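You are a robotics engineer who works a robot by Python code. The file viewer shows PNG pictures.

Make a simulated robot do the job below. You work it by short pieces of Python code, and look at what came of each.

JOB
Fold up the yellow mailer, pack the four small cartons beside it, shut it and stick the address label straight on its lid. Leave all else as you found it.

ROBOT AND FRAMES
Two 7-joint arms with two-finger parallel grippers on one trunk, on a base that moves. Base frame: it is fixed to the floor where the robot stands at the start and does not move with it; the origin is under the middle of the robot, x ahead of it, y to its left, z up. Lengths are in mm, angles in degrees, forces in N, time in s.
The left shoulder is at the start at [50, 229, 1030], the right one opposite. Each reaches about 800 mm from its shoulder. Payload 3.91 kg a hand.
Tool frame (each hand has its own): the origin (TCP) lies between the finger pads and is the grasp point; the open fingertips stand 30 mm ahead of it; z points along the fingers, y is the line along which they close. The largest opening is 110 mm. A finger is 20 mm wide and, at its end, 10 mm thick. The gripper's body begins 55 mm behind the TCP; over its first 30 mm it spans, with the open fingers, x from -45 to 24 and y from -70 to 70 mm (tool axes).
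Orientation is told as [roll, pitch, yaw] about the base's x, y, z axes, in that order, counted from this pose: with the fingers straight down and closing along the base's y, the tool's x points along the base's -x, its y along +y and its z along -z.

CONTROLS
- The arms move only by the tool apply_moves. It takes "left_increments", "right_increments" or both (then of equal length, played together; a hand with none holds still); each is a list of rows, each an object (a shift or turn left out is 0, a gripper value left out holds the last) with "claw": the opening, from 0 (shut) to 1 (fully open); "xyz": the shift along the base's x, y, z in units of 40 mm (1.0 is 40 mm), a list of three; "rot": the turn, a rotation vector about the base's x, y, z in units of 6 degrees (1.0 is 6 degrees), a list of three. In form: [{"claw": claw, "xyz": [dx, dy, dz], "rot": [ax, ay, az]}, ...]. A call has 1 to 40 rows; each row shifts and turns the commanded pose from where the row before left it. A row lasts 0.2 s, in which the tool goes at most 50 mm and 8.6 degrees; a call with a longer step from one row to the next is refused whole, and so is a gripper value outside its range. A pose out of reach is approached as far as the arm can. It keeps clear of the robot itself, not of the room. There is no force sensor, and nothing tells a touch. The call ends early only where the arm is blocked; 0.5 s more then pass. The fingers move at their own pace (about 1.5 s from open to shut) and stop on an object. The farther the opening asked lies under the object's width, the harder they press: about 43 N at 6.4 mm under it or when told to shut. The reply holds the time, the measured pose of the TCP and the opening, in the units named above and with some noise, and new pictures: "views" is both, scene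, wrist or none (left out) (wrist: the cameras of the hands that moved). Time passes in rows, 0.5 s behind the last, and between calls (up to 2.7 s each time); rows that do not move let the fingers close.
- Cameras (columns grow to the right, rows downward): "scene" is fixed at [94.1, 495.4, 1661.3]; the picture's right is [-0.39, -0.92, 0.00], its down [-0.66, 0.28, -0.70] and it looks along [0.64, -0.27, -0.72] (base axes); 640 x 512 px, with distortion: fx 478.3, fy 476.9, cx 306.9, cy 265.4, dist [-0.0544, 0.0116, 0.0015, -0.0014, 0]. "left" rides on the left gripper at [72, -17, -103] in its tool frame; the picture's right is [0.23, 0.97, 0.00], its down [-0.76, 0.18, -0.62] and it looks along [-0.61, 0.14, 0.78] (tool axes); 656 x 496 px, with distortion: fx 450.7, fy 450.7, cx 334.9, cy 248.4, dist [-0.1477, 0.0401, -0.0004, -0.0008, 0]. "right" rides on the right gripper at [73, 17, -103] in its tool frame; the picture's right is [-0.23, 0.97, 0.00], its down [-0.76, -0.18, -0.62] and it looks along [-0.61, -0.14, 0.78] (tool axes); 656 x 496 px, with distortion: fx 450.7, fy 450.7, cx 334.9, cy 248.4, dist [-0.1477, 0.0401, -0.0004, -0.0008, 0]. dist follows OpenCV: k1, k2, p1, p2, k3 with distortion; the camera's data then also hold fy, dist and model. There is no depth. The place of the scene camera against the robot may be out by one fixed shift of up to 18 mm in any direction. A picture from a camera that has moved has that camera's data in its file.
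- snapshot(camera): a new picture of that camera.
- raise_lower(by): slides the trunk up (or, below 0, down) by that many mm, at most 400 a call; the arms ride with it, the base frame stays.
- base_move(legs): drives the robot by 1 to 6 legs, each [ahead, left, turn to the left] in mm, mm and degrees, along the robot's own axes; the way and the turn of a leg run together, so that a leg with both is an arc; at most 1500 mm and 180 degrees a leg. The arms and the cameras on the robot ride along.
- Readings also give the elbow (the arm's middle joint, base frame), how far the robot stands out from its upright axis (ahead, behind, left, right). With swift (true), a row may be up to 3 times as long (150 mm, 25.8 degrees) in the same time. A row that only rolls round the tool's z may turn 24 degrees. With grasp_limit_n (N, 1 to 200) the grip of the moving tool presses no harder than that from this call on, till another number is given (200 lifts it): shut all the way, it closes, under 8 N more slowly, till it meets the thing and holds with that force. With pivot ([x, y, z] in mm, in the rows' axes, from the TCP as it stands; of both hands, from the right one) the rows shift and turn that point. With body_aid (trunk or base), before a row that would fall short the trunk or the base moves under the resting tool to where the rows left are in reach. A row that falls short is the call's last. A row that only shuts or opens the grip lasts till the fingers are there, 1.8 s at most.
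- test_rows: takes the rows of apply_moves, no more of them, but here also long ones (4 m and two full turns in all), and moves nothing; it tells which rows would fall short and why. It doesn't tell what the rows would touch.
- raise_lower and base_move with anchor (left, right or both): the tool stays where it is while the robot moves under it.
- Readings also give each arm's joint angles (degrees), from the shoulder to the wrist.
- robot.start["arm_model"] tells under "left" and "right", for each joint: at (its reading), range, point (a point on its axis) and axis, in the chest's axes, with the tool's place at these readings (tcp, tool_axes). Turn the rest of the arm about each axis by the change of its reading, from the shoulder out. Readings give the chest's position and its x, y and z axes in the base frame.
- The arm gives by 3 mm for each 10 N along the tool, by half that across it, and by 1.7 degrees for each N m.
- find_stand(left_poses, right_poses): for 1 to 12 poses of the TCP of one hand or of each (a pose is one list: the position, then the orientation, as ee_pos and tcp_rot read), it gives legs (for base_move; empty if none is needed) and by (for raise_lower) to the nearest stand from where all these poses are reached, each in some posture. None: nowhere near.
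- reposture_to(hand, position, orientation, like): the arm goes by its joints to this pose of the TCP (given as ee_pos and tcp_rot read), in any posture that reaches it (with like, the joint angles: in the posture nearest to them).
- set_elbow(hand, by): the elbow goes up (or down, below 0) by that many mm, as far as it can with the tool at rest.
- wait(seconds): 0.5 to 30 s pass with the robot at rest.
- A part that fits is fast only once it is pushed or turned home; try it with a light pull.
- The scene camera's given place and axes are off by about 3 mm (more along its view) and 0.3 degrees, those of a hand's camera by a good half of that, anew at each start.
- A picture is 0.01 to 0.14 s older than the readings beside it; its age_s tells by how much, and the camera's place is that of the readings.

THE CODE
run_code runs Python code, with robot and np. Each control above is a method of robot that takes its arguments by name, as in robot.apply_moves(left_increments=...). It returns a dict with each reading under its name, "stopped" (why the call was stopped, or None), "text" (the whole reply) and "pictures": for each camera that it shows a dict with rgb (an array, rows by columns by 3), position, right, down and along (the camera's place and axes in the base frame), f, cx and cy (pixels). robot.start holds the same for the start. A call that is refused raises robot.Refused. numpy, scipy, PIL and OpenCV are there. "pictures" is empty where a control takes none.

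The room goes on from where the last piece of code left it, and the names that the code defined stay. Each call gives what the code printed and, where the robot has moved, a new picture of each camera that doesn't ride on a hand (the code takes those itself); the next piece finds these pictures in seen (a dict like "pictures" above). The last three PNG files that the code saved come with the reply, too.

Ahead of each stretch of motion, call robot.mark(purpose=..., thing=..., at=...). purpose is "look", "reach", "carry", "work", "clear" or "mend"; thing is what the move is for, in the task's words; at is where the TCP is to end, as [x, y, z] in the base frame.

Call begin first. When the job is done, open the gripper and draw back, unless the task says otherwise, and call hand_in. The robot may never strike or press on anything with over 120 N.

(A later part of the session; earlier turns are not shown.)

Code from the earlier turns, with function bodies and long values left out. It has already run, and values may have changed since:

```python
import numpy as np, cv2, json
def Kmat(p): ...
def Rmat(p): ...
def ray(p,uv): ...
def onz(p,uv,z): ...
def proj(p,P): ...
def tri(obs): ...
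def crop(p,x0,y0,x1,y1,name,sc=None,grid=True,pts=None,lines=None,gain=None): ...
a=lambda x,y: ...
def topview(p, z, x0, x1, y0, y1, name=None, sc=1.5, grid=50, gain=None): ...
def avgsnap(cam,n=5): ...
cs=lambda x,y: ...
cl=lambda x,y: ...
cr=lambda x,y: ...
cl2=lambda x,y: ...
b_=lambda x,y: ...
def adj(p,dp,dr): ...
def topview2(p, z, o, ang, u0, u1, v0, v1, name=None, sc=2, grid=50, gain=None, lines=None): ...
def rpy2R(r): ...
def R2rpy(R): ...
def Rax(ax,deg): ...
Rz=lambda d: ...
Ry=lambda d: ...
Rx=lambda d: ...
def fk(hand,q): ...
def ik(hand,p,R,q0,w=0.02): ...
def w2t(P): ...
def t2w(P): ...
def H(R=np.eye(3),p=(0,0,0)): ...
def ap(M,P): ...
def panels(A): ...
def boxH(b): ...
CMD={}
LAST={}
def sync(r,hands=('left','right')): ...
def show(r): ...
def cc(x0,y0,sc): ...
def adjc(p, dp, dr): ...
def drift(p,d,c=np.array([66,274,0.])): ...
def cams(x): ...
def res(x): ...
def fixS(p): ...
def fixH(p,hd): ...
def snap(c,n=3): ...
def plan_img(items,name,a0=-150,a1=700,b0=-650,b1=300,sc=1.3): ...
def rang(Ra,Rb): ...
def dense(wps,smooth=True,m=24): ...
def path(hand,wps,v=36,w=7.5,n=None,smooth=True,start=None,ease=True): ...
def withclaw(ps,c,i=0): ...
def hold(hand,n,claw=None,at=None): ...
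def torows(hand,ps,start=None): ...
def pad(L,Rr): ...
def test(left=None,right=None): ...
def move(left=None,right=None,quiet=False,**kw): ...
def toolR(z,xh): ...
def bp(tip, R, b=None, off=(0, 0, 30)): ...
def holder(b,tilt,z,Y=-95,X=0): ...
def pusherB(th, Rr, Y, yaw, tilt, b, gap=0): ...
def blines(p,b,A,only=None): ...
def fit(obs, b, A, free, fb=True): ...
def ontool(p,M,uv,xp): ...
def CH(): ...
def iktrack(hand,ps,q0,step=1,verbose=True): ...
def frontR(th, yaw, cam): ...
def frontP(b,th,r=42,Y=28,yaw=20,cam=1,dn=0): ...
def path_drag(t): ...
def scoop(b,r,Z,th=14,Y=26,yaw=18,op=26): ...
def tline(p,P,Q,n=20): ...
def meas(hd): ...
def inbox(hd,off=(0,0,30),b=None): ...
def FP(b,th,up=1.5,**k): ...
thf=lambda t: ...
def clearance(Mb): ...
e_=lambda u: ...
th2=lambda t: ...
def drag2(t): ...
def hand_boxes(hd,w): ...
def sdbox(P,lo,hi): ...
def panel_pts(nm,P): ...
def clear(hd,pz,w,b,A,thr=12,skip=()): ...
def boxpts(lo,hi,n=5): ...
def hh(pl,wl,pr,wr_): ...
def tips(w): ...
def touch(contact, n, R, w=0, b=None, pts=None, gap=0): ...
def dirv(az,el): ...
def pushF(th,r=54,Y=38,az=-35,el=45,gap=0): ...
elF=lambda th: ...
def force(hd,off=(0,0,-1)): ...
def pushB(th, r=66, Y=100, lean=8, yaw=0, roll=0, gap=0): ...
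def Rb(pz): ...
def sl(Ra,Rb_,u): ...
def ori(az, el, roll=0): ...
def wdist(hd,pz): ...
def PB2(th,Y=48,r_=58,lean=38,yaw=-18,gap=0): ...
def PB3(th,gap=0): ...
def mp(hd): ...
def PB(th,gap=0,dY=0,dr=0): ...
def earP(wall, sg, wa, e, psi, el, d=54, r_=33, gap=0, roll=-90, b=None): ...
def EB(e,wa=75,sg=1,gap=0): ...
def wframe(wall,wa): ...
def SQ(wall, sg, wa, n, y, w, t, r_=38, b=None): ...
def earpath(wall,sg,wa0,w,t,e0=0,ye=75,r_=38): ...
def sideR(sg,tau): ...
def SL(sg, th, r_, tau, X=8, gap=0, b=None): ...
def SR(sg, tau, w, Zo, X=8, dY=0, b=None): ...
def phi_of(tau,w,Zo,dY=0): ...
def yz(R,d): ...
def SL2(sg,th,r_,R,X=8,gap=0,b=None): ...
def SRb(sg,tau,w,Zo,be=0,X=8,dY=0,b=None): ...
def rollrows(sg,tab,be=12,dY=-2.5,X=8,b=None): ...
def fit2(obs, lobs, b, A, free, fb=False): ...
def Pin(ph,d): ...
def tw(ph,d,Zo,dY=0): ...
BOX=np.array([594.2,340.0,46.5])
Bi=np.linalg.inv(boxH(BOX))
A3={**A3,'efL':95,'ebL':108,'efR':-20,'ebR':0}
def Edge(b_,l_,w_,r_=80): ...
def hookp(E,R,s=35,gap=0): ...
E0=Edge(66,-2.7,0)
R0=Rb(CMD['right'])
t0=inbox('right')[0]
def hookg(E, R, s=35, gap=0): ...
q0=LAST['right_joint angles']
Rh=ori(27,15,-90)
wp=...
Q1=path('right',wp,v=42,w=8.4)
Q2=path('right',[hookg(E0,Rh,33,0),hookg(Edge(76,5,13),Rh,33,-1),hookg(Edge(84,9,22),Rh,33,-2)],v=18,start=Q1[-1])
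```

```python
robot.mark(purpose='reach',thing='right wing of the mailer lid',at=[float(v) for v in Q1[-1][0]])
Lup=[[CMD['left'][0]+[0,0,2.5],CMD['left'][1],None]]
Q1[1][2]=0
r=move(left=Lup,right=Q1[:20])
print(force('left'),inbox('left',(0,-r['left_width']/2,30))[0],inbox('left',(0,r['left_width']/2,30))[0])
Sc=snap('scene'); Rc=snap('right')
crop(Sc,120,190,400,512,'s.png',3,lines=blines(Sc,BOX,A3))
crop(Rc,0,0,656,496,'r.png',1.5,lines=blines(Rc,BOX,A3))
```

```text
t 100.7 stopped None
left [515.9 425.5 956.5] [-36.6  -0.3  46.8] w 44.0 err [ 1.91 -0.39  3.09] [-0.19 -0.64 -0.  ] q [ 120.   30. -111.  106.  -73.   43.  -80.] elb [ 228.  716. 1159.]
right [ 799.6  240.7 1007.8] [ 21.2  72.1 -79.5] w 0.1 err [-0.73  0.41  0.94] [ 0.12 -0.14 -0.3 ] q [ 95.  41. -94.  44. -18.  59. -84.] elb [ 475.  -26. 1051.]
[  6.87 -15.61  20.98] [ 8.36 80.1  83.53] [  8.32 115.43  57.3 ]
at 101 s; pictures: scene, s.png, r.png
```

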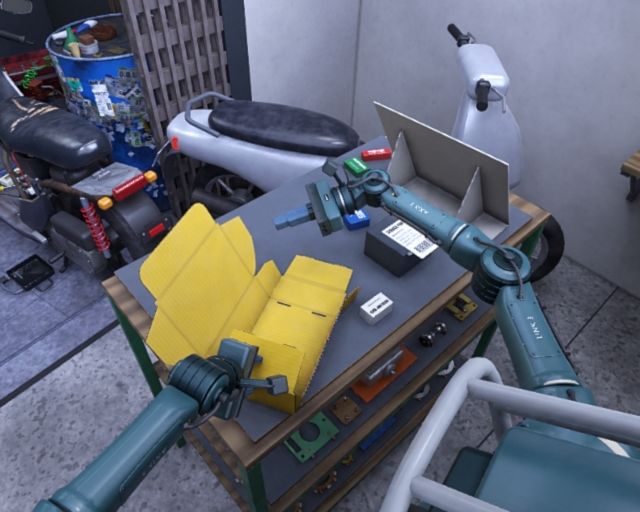

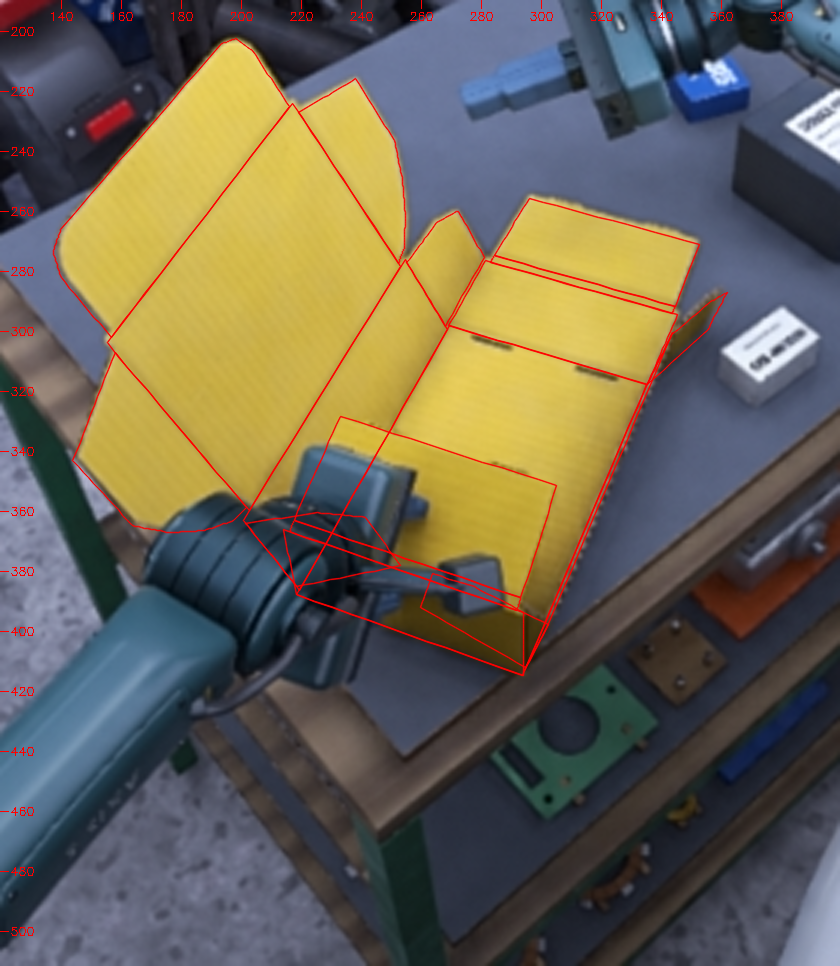

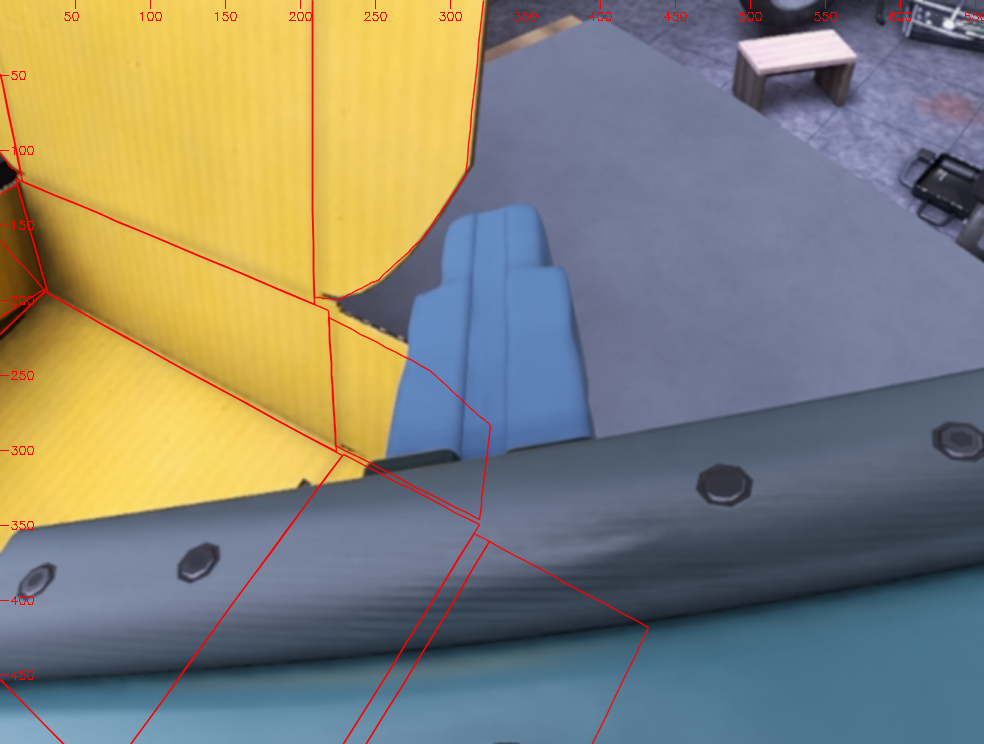

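```python
robot.mark(purpose='work',thing='back wall of the mailer',at=[float(v) for v in Q2[-1][0]])
rows=Q1[20:]+Q2
Lup=hold('left',3)+[[CMD['left'][0]+[0,0,3.5]+boxH(BOX)[:3,:3]@[0,-.5,0],CMD['left'][1],None]]
r=move(left=Lup,right=rows)
print(force('left'),inbox('left',(0,-r['left_width']/2,30))[0],inbox('left',(0,r['left_width']/2,30))[0])
A4={**A3,'b':84,'lid':9,'wR':22,'ebL':92}
Sc=snap('scene'); Rc=snap('right'); Lc=snap('left')
crop(Sc,120,190,400,512,'s.png',3,lines=blines(Sc,BOX,A4))
crop(Rc,0,0,656,496,'r.png',1.5,lines=blines(Rc,BOX,A4))
crop(Lc,0,0,656,496,'l.png',1.5,lines=blines(Lc,BOX,A4,only=['oL','iL','b']))
```

```text
t 103.0 stopped None
left [513.9 426.2 956.2] [-36.2  -0.3  46.7] w 43.3 err [-0.46  0.65 -0.71] [ 0.08 -0.35 -0.1 ] q [ 119.   30. -111.  106.  -73.   43.  -80.] elb [ 228.  718. 1162.]
right [ 763.2  267.  1006.5] [  -0.1   75.1 -106.9] w 0.1 err [ 0.86 -0.57 -0.59] [ 0.1 -0.  -0.3] q [ 96.  50. -96.  68. -20.  39. -71.] elb [ 456.  -70. 1052.]
[1.06 3.83 0.07] [ 7.44 82.4  82.78] [  7.45 117.34  57.21]
at 103 s; pictures: scene, s.png, r.png, l.png
```

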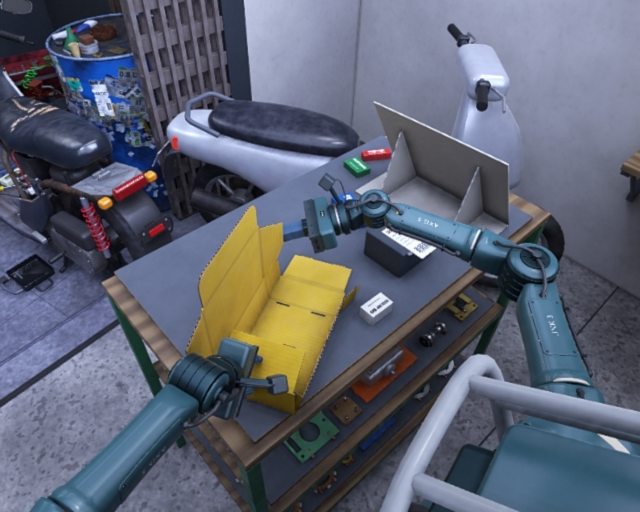

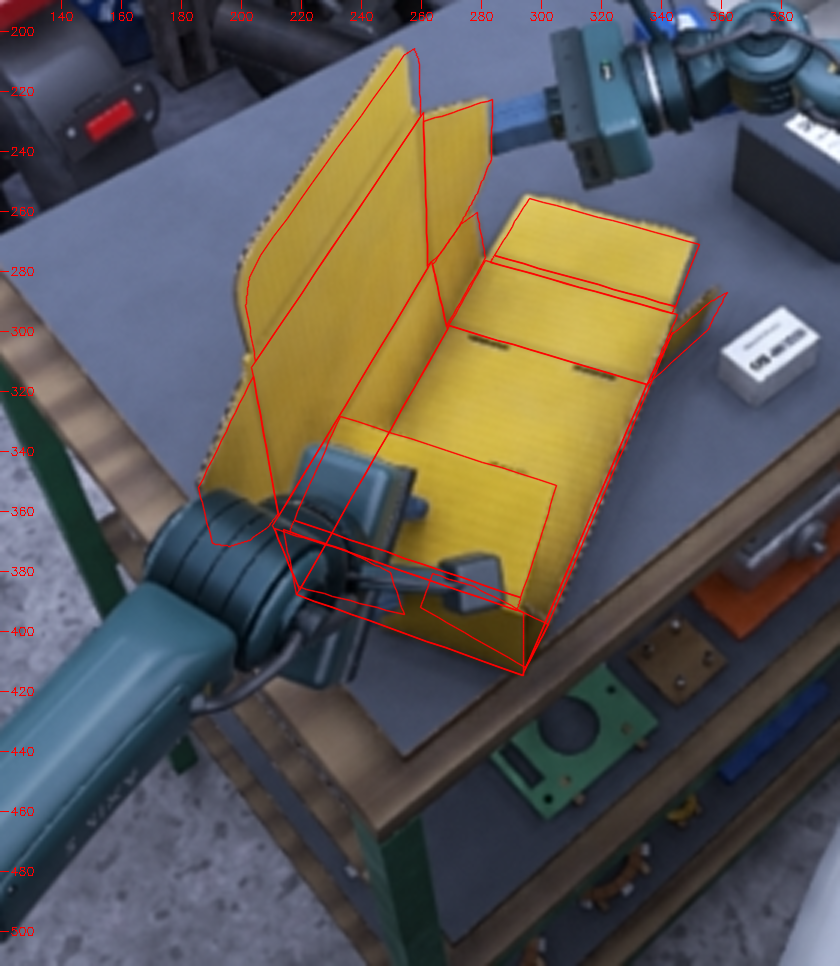

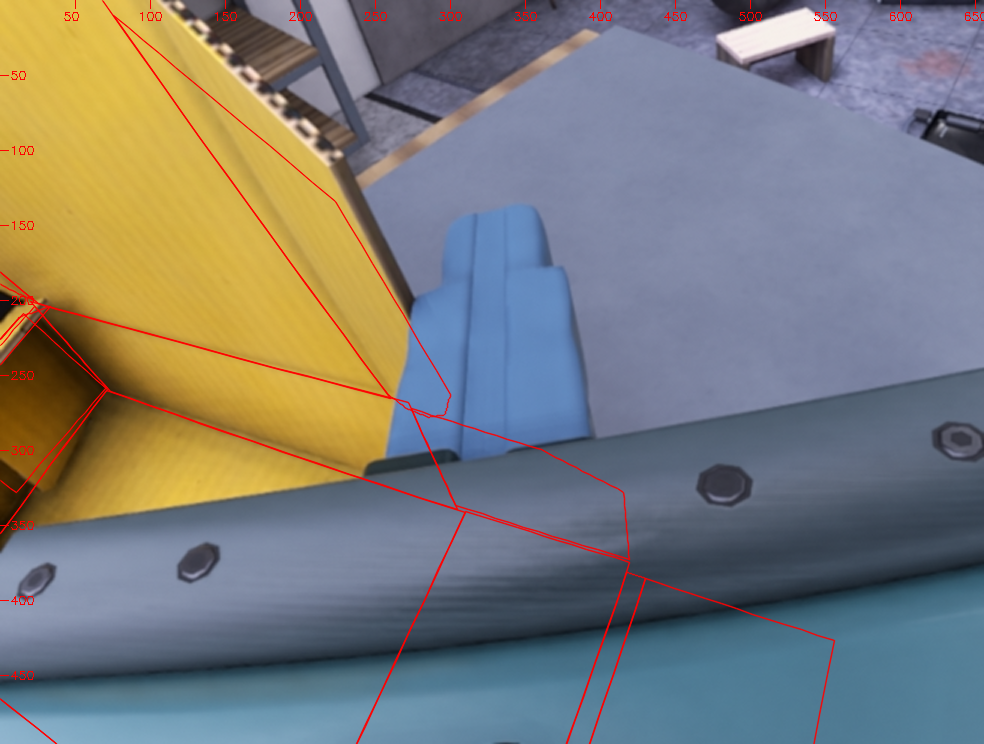

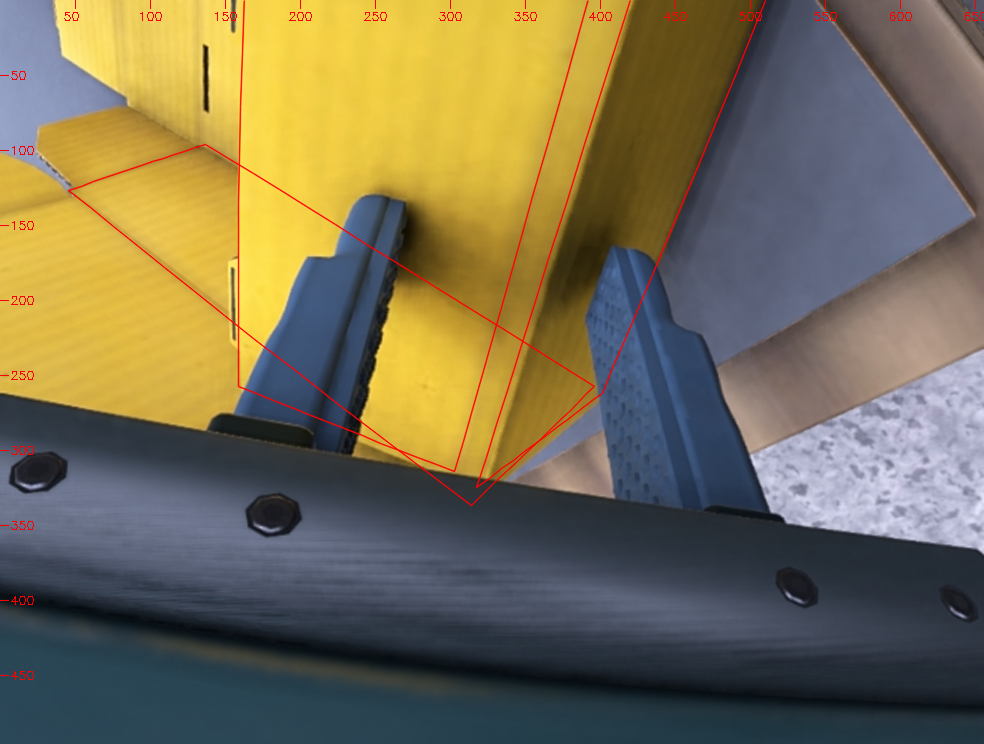

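```python
Q3=path('right',[hookg(Edge(87,9,25),Rh,33,-2)],n=2)
T2=[(35,43,51),(31,43,47.5),(26,43,44),(21,38,44),(17,34,42)]
print([phi_of(*t_) for t_ in T2])
P5=hold('left',1)+[SRb(1,tau,w,Zo,0,dY=0)+[w if w!=43 else None] for tau,w,Zo in T2]
robot.mark(purpose='work',thing='left inner wall of the mailer',at=[float(v) for v in P5[-1][0]])
r=move(left=P5,right=Q3)
print(force('left'),inbox('left',(0,-r['left_width']/2,30))[0],inbox('left',(0,r['left_width']/2,30))[0])
A4={**A4,'b':87,'lid':7,'wR':27,'oL':90,'sL':75,'iL':48}
Sc=snap('scene'); Rc=snap('right'); Lc=snap('left')
crop(Sc,190,300,340,430,'s.png',7,lines=blines(Sc,BOX,A4))
crop(Rc,0,100,300,400,'r.png',3,gain=.7)
crop(Lc,0,0,656,496,'l.png',1.5,lines=blines(Lc,BOX,A4,only=['oL','iL','b','base']))
```

```text
[(np.float64(90.0), 29), (np.float64(101.0), 30), (np.float64(111.0), 33), (np.float64(121.0), 32), (np.float64(132.0), 32)]
t 104.6 stopped None
left [521.5 419.2 953.9] [-19.6  -0.3  46.2] w 34.7 err [ 1.09 -1.85 16.24] [-1.58 -2.09 -0.31] q [ 119.   19. -110.   92.  -64.   61.  -86.] elb [ 264.  673. 1174.]
right [ 755.2  259.3 1007. ] [   0.2   75.1 -106.7] w 0.1 err [ 1.03 -1.48  1.43] [ 0.08 -0.08 -0.39] q [ 96.  52. -96.  71. -20.  39. -70.] elb [ 449.  -81. 1056.]
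[ -3.96 -29.26  64.26] [ 7.39 80.84 69.46] [  7.62 113.53  57.82]
at 105 s; pictures: scene, s.png, r.png, l.png
```

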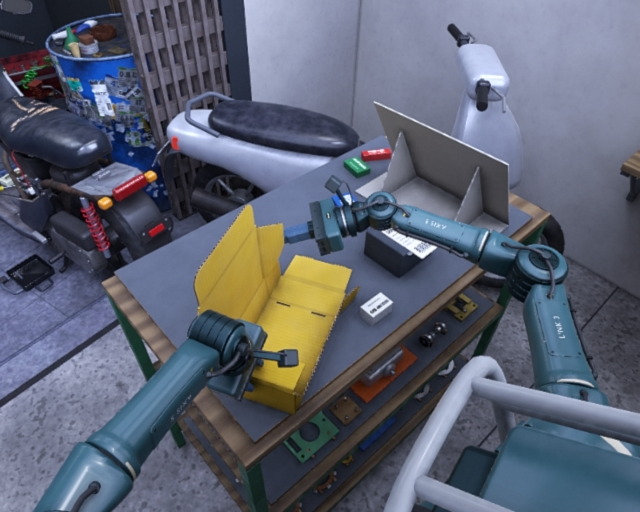

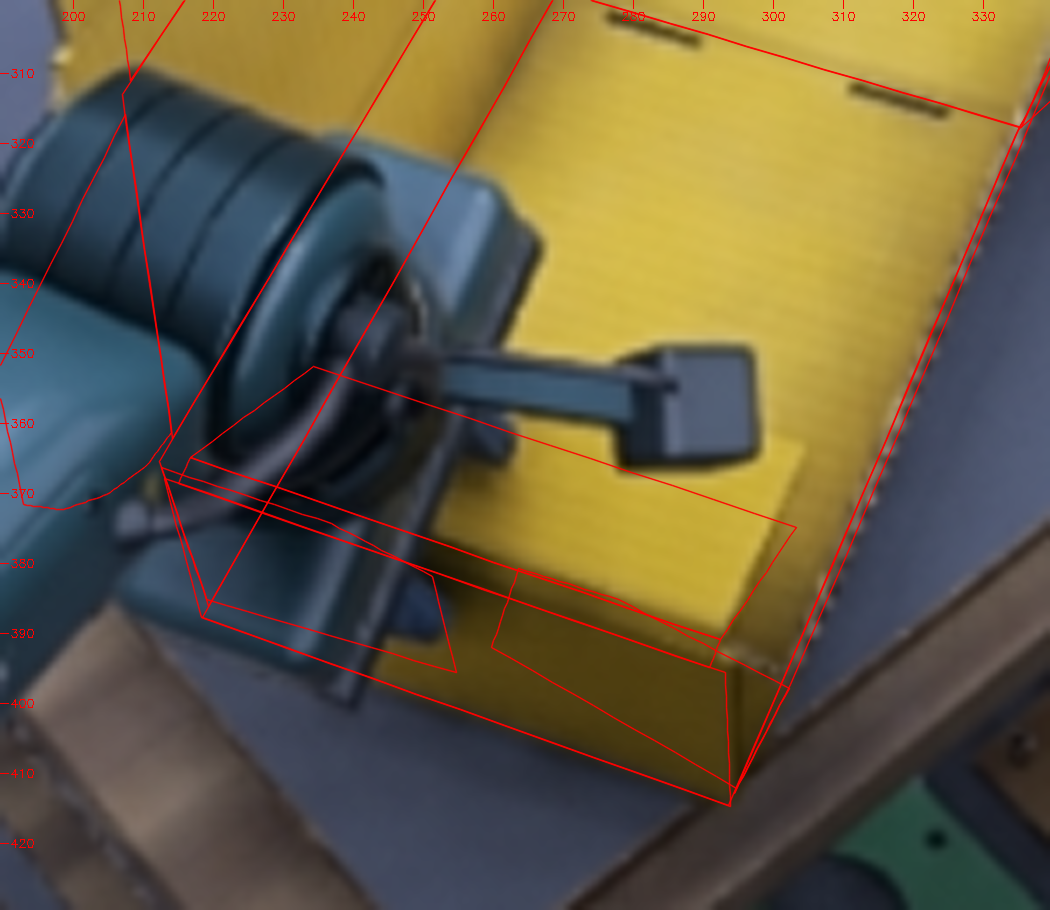

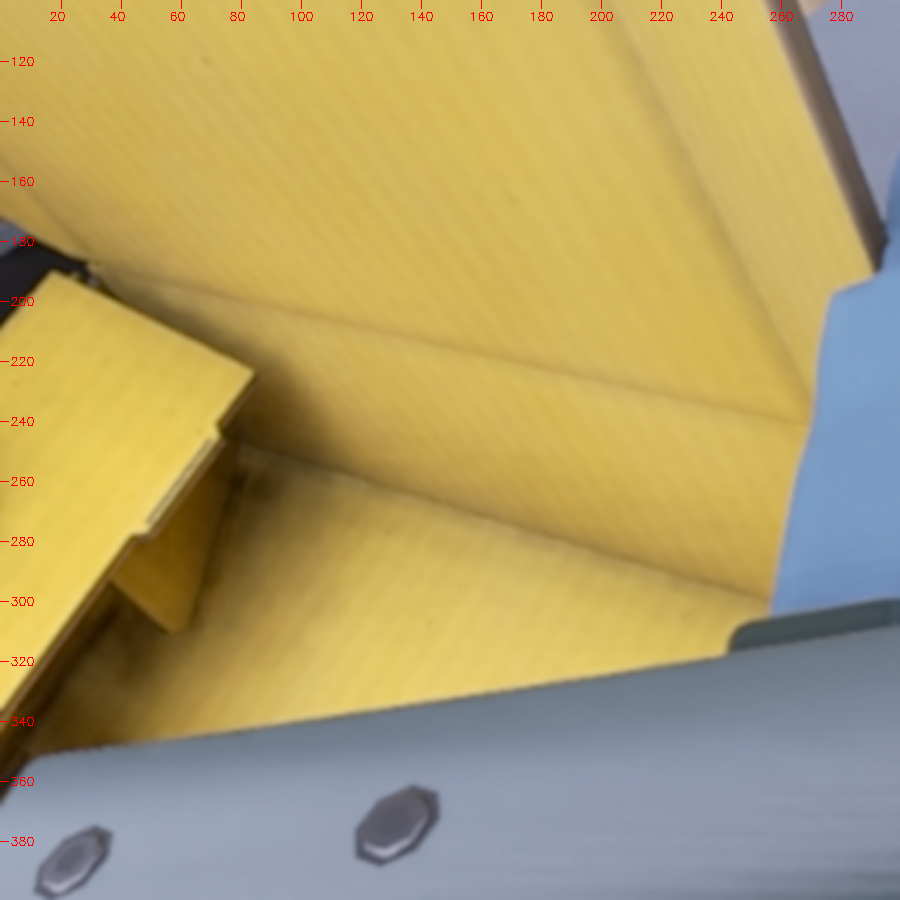

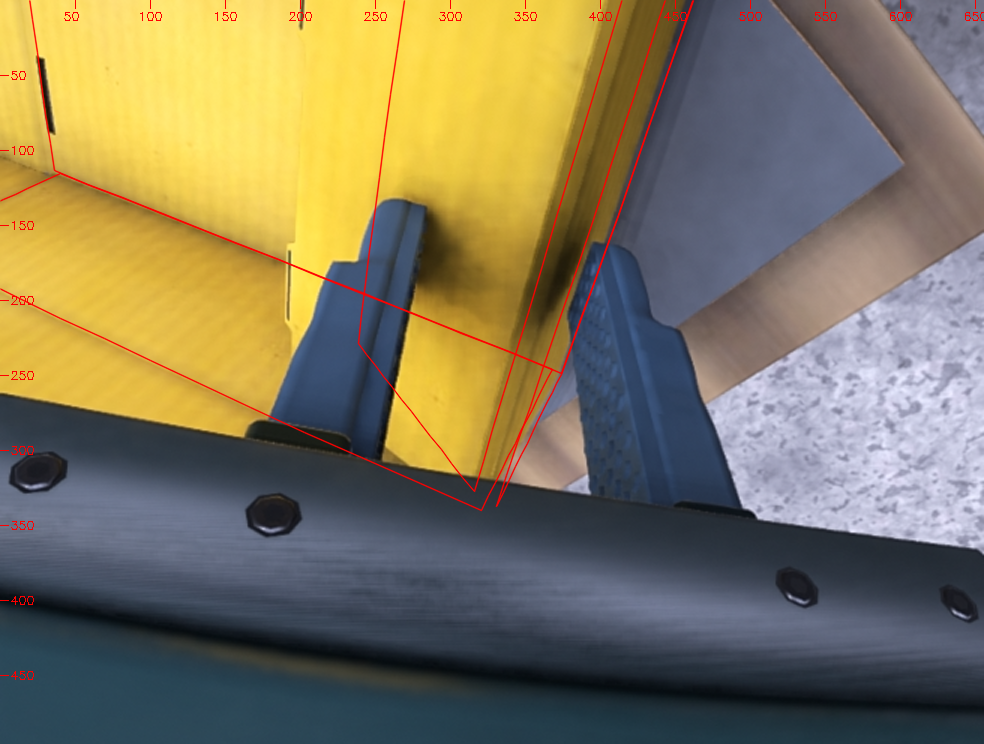

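```python
crop(Sc,265,345,325,425,'s.png',12,gain=.7)
crop(Rc,0,160,160,370,'r.png',5,gain=.6)
crop(Lc,160,0,500,340,'l.png',3)
```

```text
at 105 s; pictures: s.png, r.png, l.png
```

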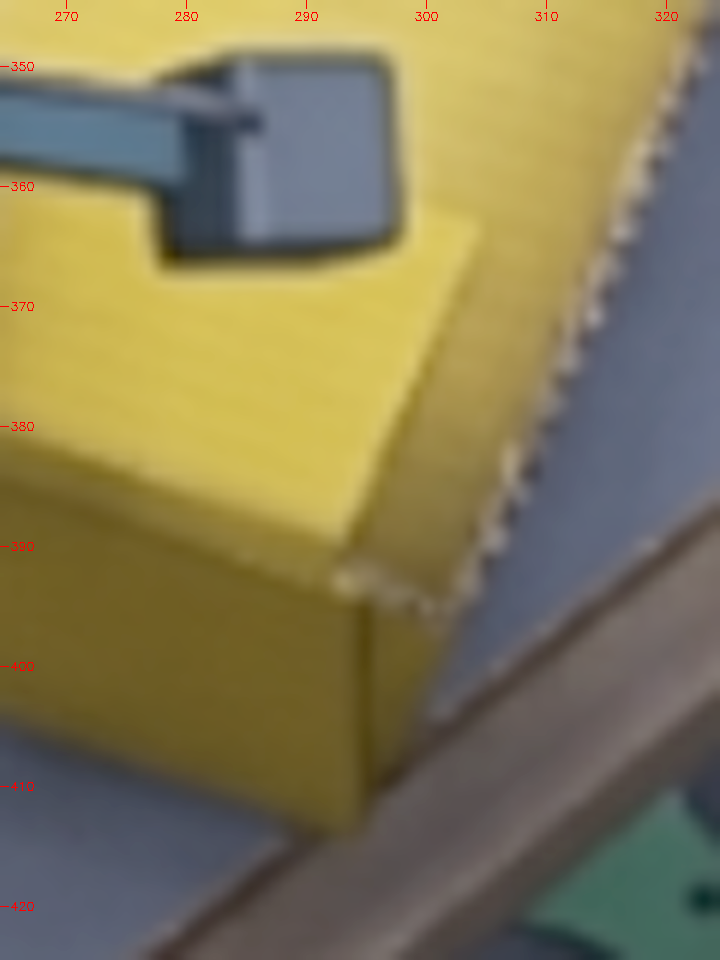

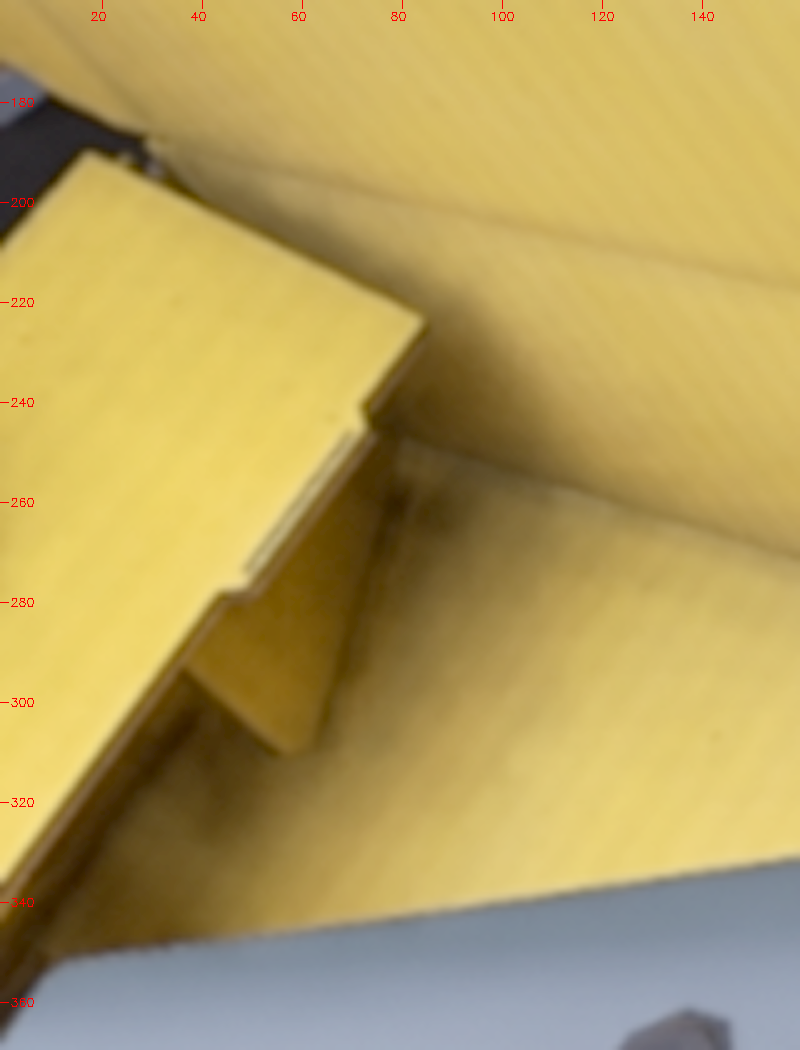

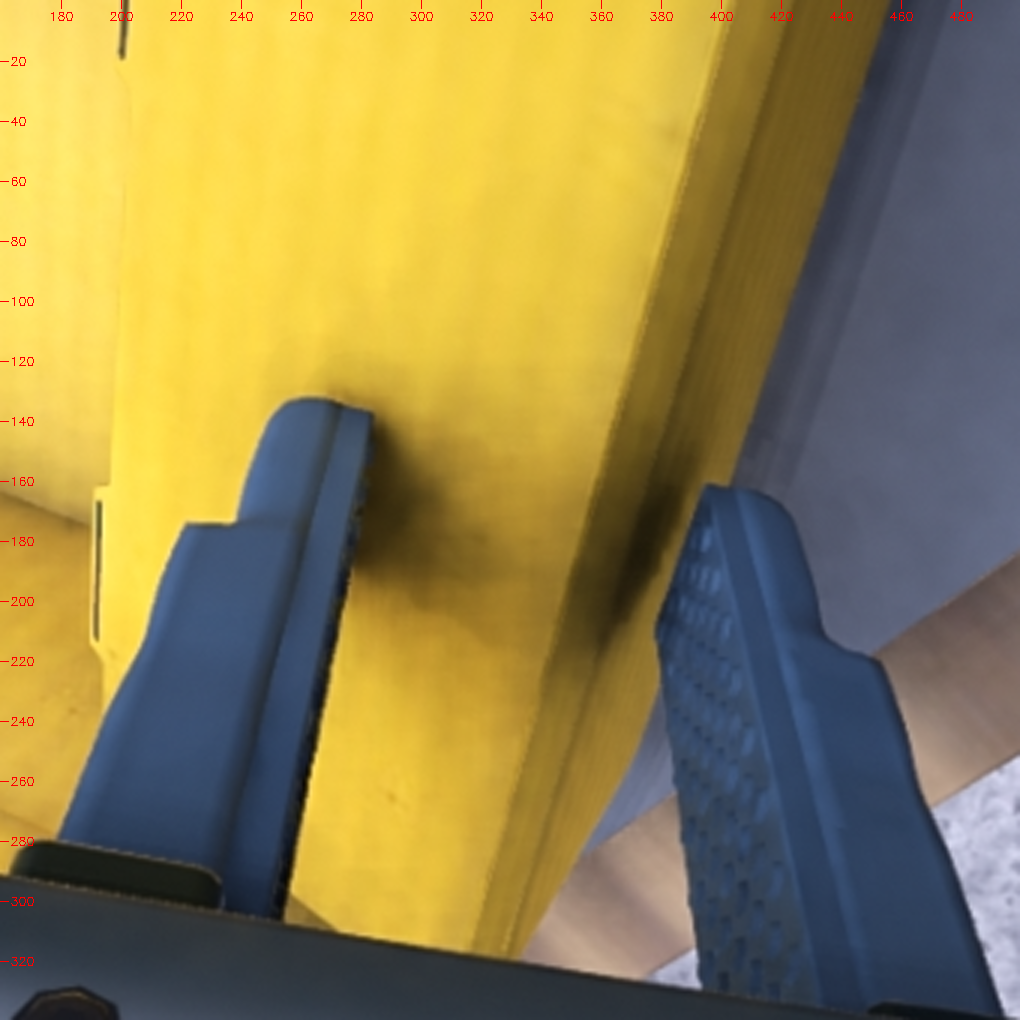

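```python
h=cc(265,345,12)
obs=[(Sc,h(480,222),'iL',(-69,66,-1.3)),(Sc,h(362,835),'oL',(-75,0)),(Sc,h(440,612),'f',(-68,112)),(Sc,h(345,540),'iL',(-71,0,-1.3))]
h=cc(0,160,5)
obs+=[(Rc,h(427,320),'iL',(69,66,-1.3)),(Rc,h(87,150),'iL',(71,0,-1.3)),(Rc,h(152,148),'b',(69,112)),(Rc,h(295,755),'ebL',(3.5,71.5)),(Rc,h(395,440),'b',(0,112))]
h=cc(160,0,3)
lobs=[(Lc,h(735,0),'iL',(0,0,-1.3),(1,0,-1.3)),(Lc,h(472,940),'iL',(0,0,-1.3),(1,0,-1.3)),(Lc,h(795,0),'oL',(0,68,-1.3),(1,68,-1.3)),(Lc,h(503,940),'oL',(0,68,-1.3),(1,68,-1.3)),(Lc,h(128,100),'iL',(0,66,-1.3),(1,66,-1.3)),(Lc,h(110,470),'iL',(0,66,-1.3),(1,66,-1.3)),(Lc,h(884,0),'oL',(0,0,-1.3),(1,0,-1.3)),(Lc,h(735,480),'oL',(0,0,-1.3),(1,0,-1.3))]
b2,A5=fit2(obs,lobs,BOX,{**A4,'sL':40,'iL':55,'ebL':100},['oL','sL','iL','f','b','ebL'],fb=True)
Pn=panels(A5); Mi=np.linalg.inv(Pn['iL'][0])
print('inner crease',ap(Pn['iL'][0],[0,0,0]),'end',ap(Pn['iL'][0],[0,66,0]))
M,P=Pn['ebL']; Q=ap(M,P[[2,3,4]]); print('back ear',Q.round(),ap(Mi,Q)[:,1:].round(1).tolist())
for e in (90,95,100,105,110):
    M,P=panels({**A5,'efL':e})['efL']; Q=ap(M,P[[2,3,4]]); print(e,Q[:2].round(),ap(Mi,Q)[:2,1:].round(1).tolist())
```

```text
box [596.6 340.   47.3] {'oL': 93.1, 'sL': 10.2, 'iL': 91.1, 'f': 79.1, 'b': 83.7, 'ebL': 122.6} res [ 0.2 -0.7 -0.2 -0.9  0.2 -0.5 -0.7 -1.3 -1.1 -0.8  0.3  2.9  2.8 -1.7  1.1  4.7  4.8  1.1 -0.7  0.6 -1.7  2.2  0.6  0.3  3.4  0.4]
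inner crease [  0.   110.2   76.01] end [ 0.   46.27 59.62]
back ear [[ 20.  73.  58.]
 [ 43.  87.  67.]
 [ 82. 112.  67.]] [[40.2, 8.7], [24.5, 2.8], [0.5, 9.3]]
90 [[-14. 112.  64.]
 [-41. 112.  71.]] [[1.3, 12.2], [-0.5, 5.4]]
95 [[-14. 106.  64.]
 [-41. 108.  71.]] [[7.3, 10.7], [3.4, 4.5]]
100 [[-15. 100.  64.]
 [-42. 104.  71.]] [[13.4, 9.3], [7.3, 3.6]]
105 [[-16.  93.  63.]
 [-43. 100.  71.]] [[19.3, 8.1], [11.1, 2.8]]
110 [[-18.  88.  63.]
 [-44.  96.  70.]] [[25.2, 6.9], [14.9, 2.0]]
at 105 s; pictures: none, as the robot has not moved
```

```python
BOX=np.array([596.0,339.8,47.1]); Bi=np.linalg.inv(boxH(BOX))
P6=[SRb(1,21,38,53,0,dY=1)+[38],SRb(1,25,42,58,0,dY=3.5)+[42]]
robot.mark(purpose='mend',thing='left inner wall of the mailer',at=[float(v) for v in P6[-1][0]])
r=move(left=P6)
print(force('left'),inbox('left',(0,-r['left_width']/2,30))[0],inbox('left',(0,r['left_width']/2,30))[0])
A5={**A5,'b':86,'lid':6,'oL':87,'sL':35,'iL':57,'ebL':88,'efL':88}
Sc=snap('scene'); Rc=snap('right'); Lc=snap('left')
crop(Sc,190,300,340,430,'s.png',7,lines=blines(Sc,BOX,A5))
crop(Rc,0,160,160,370,'r.png',5,gain=.6,lines=blines(Rc,BOX,A5))
crop(Lc,0,0,656,496,'l.png',1.5,lines=blines(Lc,BOX,A5,only=['oL','iL','b','base']))
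```

```text
t 106.3 stopped None
left [518.  423.7 954.9] [-25.1   0.   47. ] w 41.9 err [ 0.02  0.47 -1.16] [-0.07 -0.07 -0.1 ] q [ 120.   23. -111.   98.  -66.   54.  -83.] elb [ 249.  690. 1171.]
right [ 756.3  260.4 1005.2] [  -0.6   75.1 -107.1] w 0.1 err [ 2.13 -0.38 -0.37] [ 0.14  0.12 -0.02] q [ 97.  52. -96.  71. -20.  39. -70.] elb [ 449.  -81. 1056.]
[ 2.43  2.06 -1.03] [ 8.31 82.55 74.62] [  8.38 120.5   56.85]
at 106 s; pictures: scene, s.png, r.png, l.png
```

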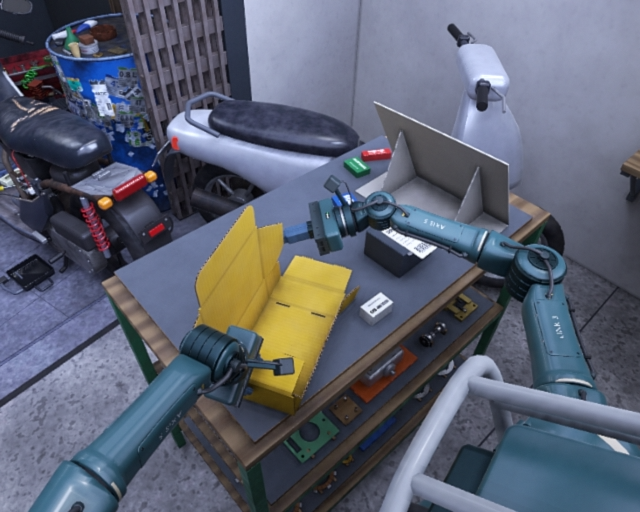

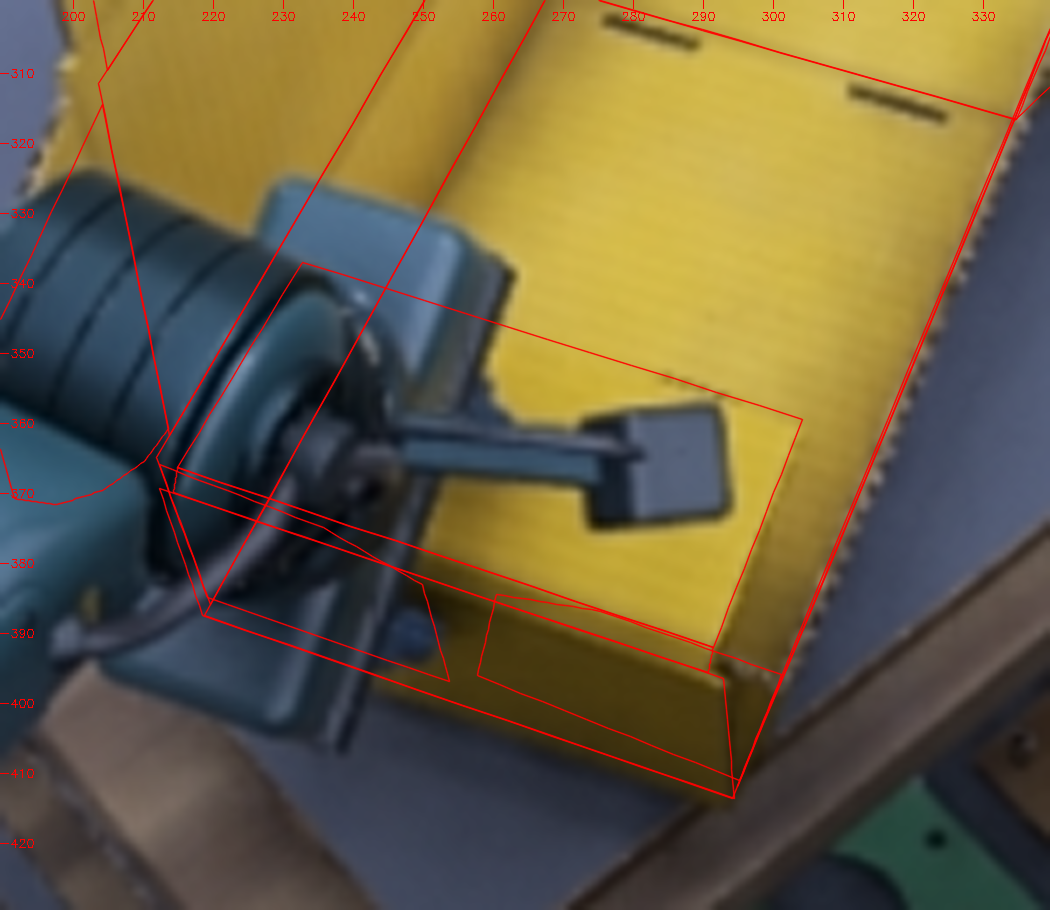

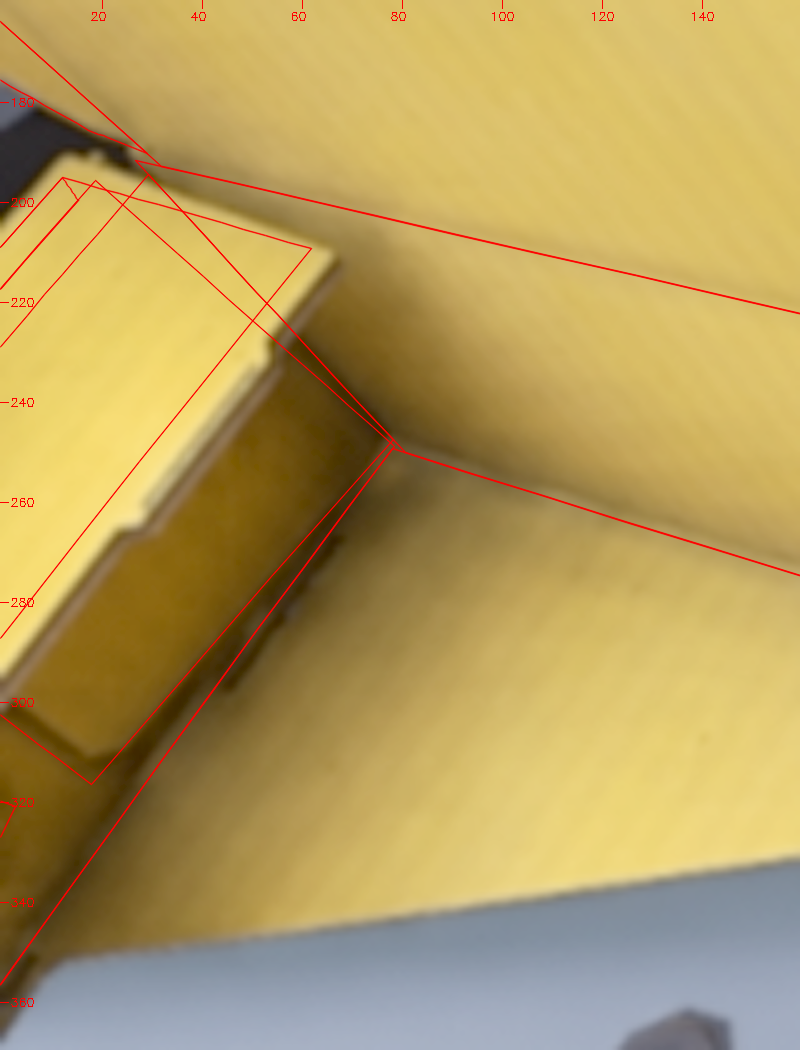

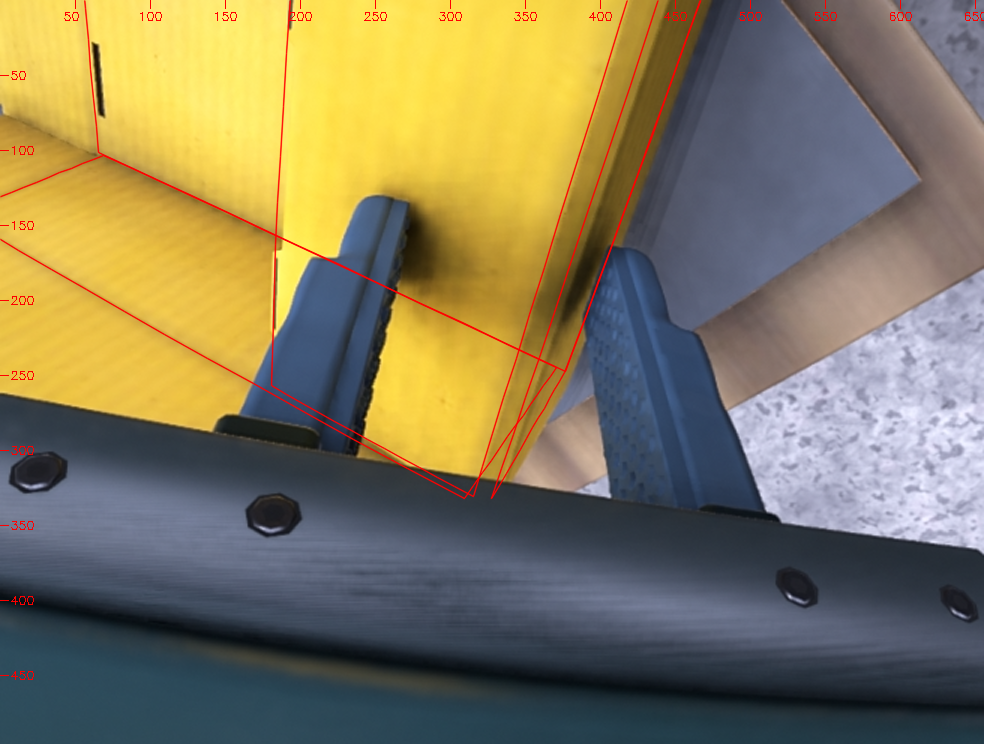

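```python
BOX=np.array([594.6,341.0,47.0]); Bi=np.linalg.inv(boxH(BOX))
P7=[SRb(1,22,39,53,0,dY=3)+[39],SRb(1,18,36,48,0,dY=3)+[36]]
robot.mark(purpose='work',thing='left inner wall of the mailer',at=[float(v) for v in SRb(1,0,9,36)[0]])
r=move(left=P7)
print(force('left'),inbox('left',(0,-r['left_width']/2,30))[0],inbox('left',(0,r['left_width']/2,30))[0])
A5={**A5,'oL':87,'sL':48,'iL':72}
Sc=snap('scene'); Rc=snap('right'); Lc=snap('left')
crop(Sc,190,300,340,430,'s.png',7,lines=blines(Sc,BOX,A5))
crop(Rc,0,160,160,370,'r.png',5,gain=.6)
crop(Lc,0,0,656,496,'l.png',1.5,lines=blines(Lc,BOX,A5,only=['oL','iL','b','base']))
```

```text
t 107.2 stopped None
left [518.9 422.2 948.1] [-18.7  -0.1  47.3] w 36.7 err [ 0.72 -1.    4.01] [-0.4  -0.58  0.3 ] q [ 120.   19. -111.   94.  -64.   60.  -84.] elb [ 260.  670. 1173.]
right [ 755.9  260.4 1005. ] [  -0.2   75.  -106.9] w 0.1 err [ 1.73 -0.38 -0.57] [ 0.01  0.05 -0.21] q [ 97.  52. -96.  71. -20.  39. -70.] elb [ 449.  -81. 1056.]
[ -1.61 -12.6   19.45] [ 7.94 83.74 63.57] [  7.78 118.5   51.8 ]
at 108 s; pictures: scene, s.png, r.png, l.png
```

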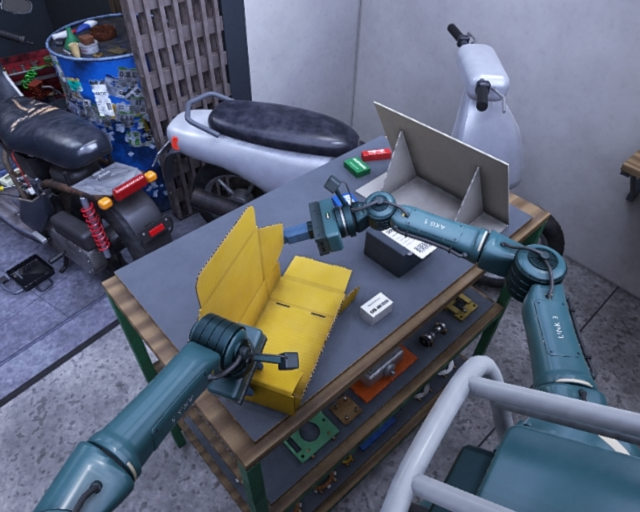

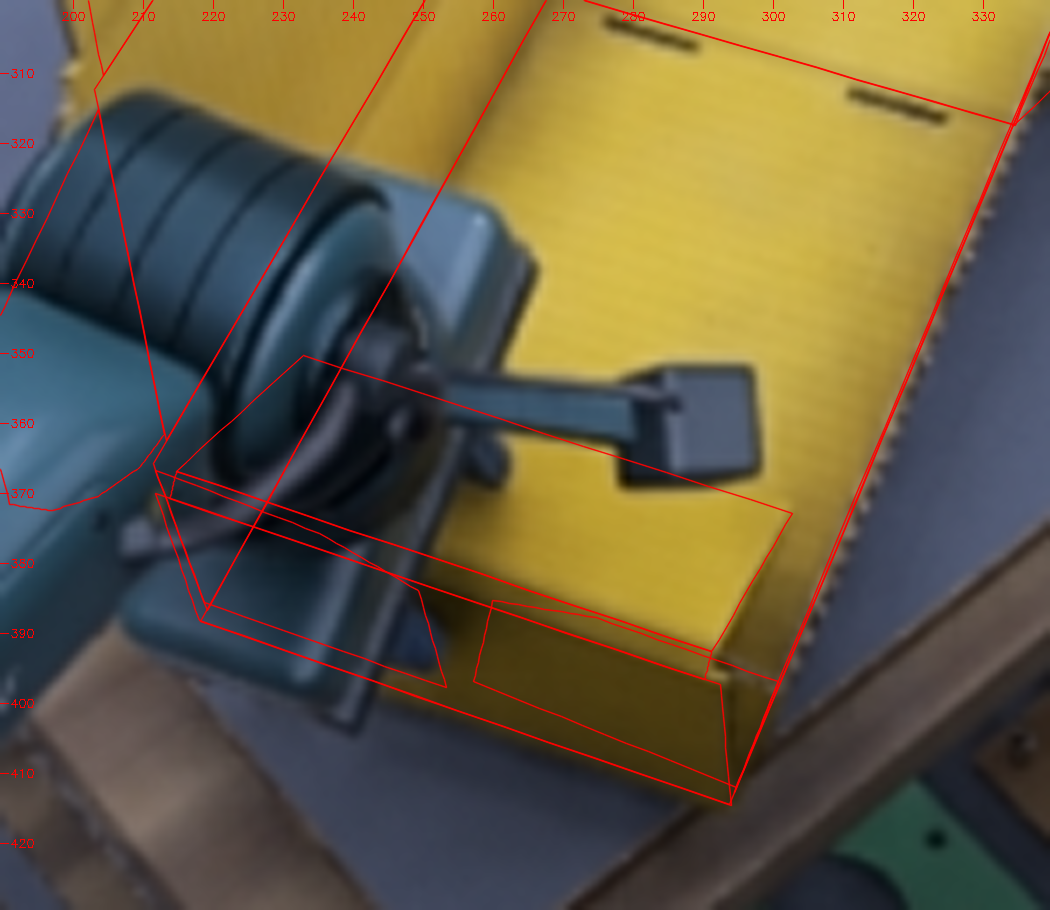

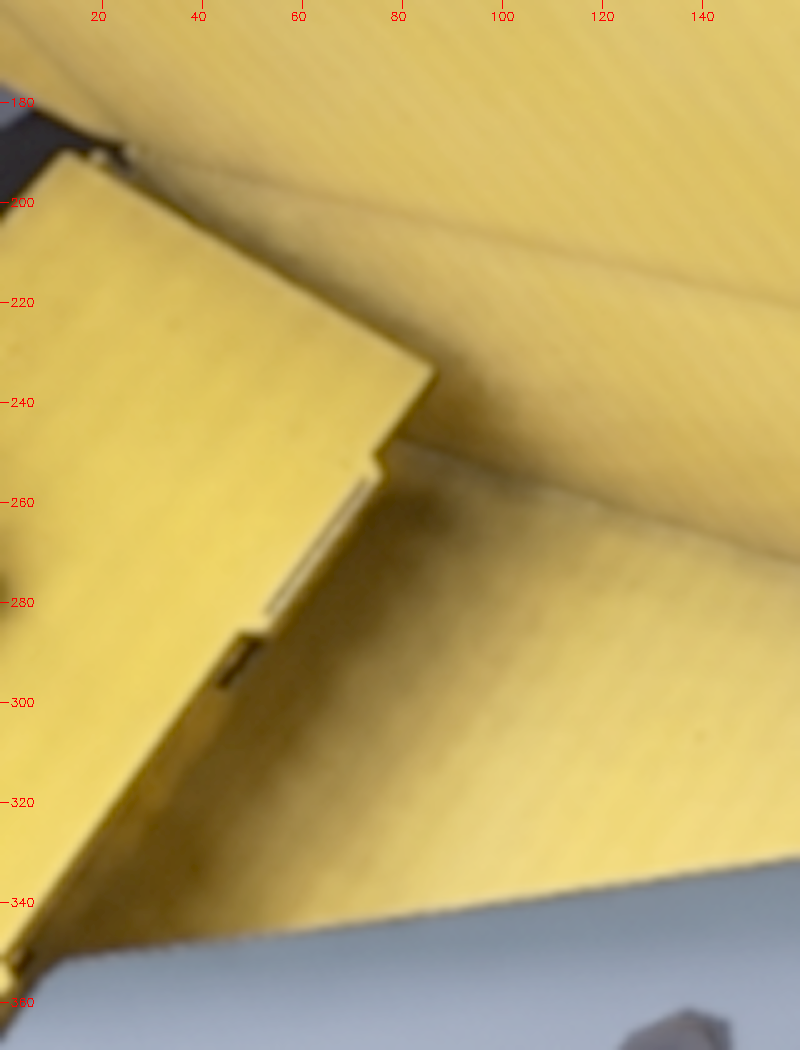

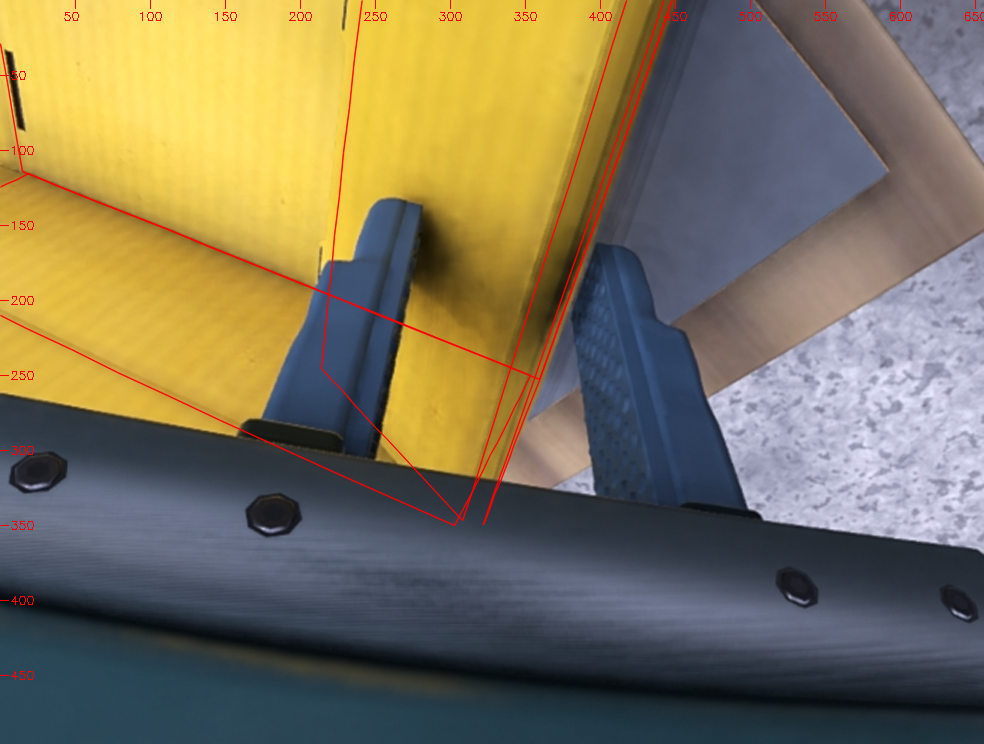

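```python
P8=[SRb(1,13,31,44,0,dY=2.5)+[31],SRb(1,8,25,40,0,dY=2)+[25],SRb(1,3,19,37,0,dY=1.5)+[19]]
r=move(left=P8)
print(force('left'),inbox('left',(0,-r['left_width']/2,30))[0],inbox('left',(0,r['left_width']/2,30))[0])
A5={**A5,'oL':89,'sL':65,'iL':97}
Sc=snap('scene'); Rc=snap('right'); Lc=snap('left')
crop(Sc,190,300,340,430,'s.png',7)
crop(Rc,0,160,160,370,'r.png',5,gain=.6)
crop(Lc,0,0,656,496,'l.png',1.5,lines=blines(Lc,BOX,A5,only=['oL','iL','b','base']))
```

```text
t 108.9 stopped None
left [522.  419.4 945.2] [-5.8 -0.4 46.9] w 26.1 err [ 2.67 -2.73 15.74] [-1.62 -2.32 -0.11] q [ 119.   10. -112.   82.  -59.   74.  -88.] elb [ 284.  629. 1174.]
right [ 754.4  259.1 1004.8] [  -0.1   75.1 -106.6] w 0.1 err [ 0.23 -1.68 -0.77] [ 0.1 -0.  -0. ] q [ 97.  52. -96.  71. -20.  39. -70.] elb [ 449.  -81. 1056.]
[ -1.17 -28.35  56.58] [ 8.   90.55 54.67] [  8.06 116.52  52.04]
at 109 s; pictures: scene, s.png, r.png, l.png
```

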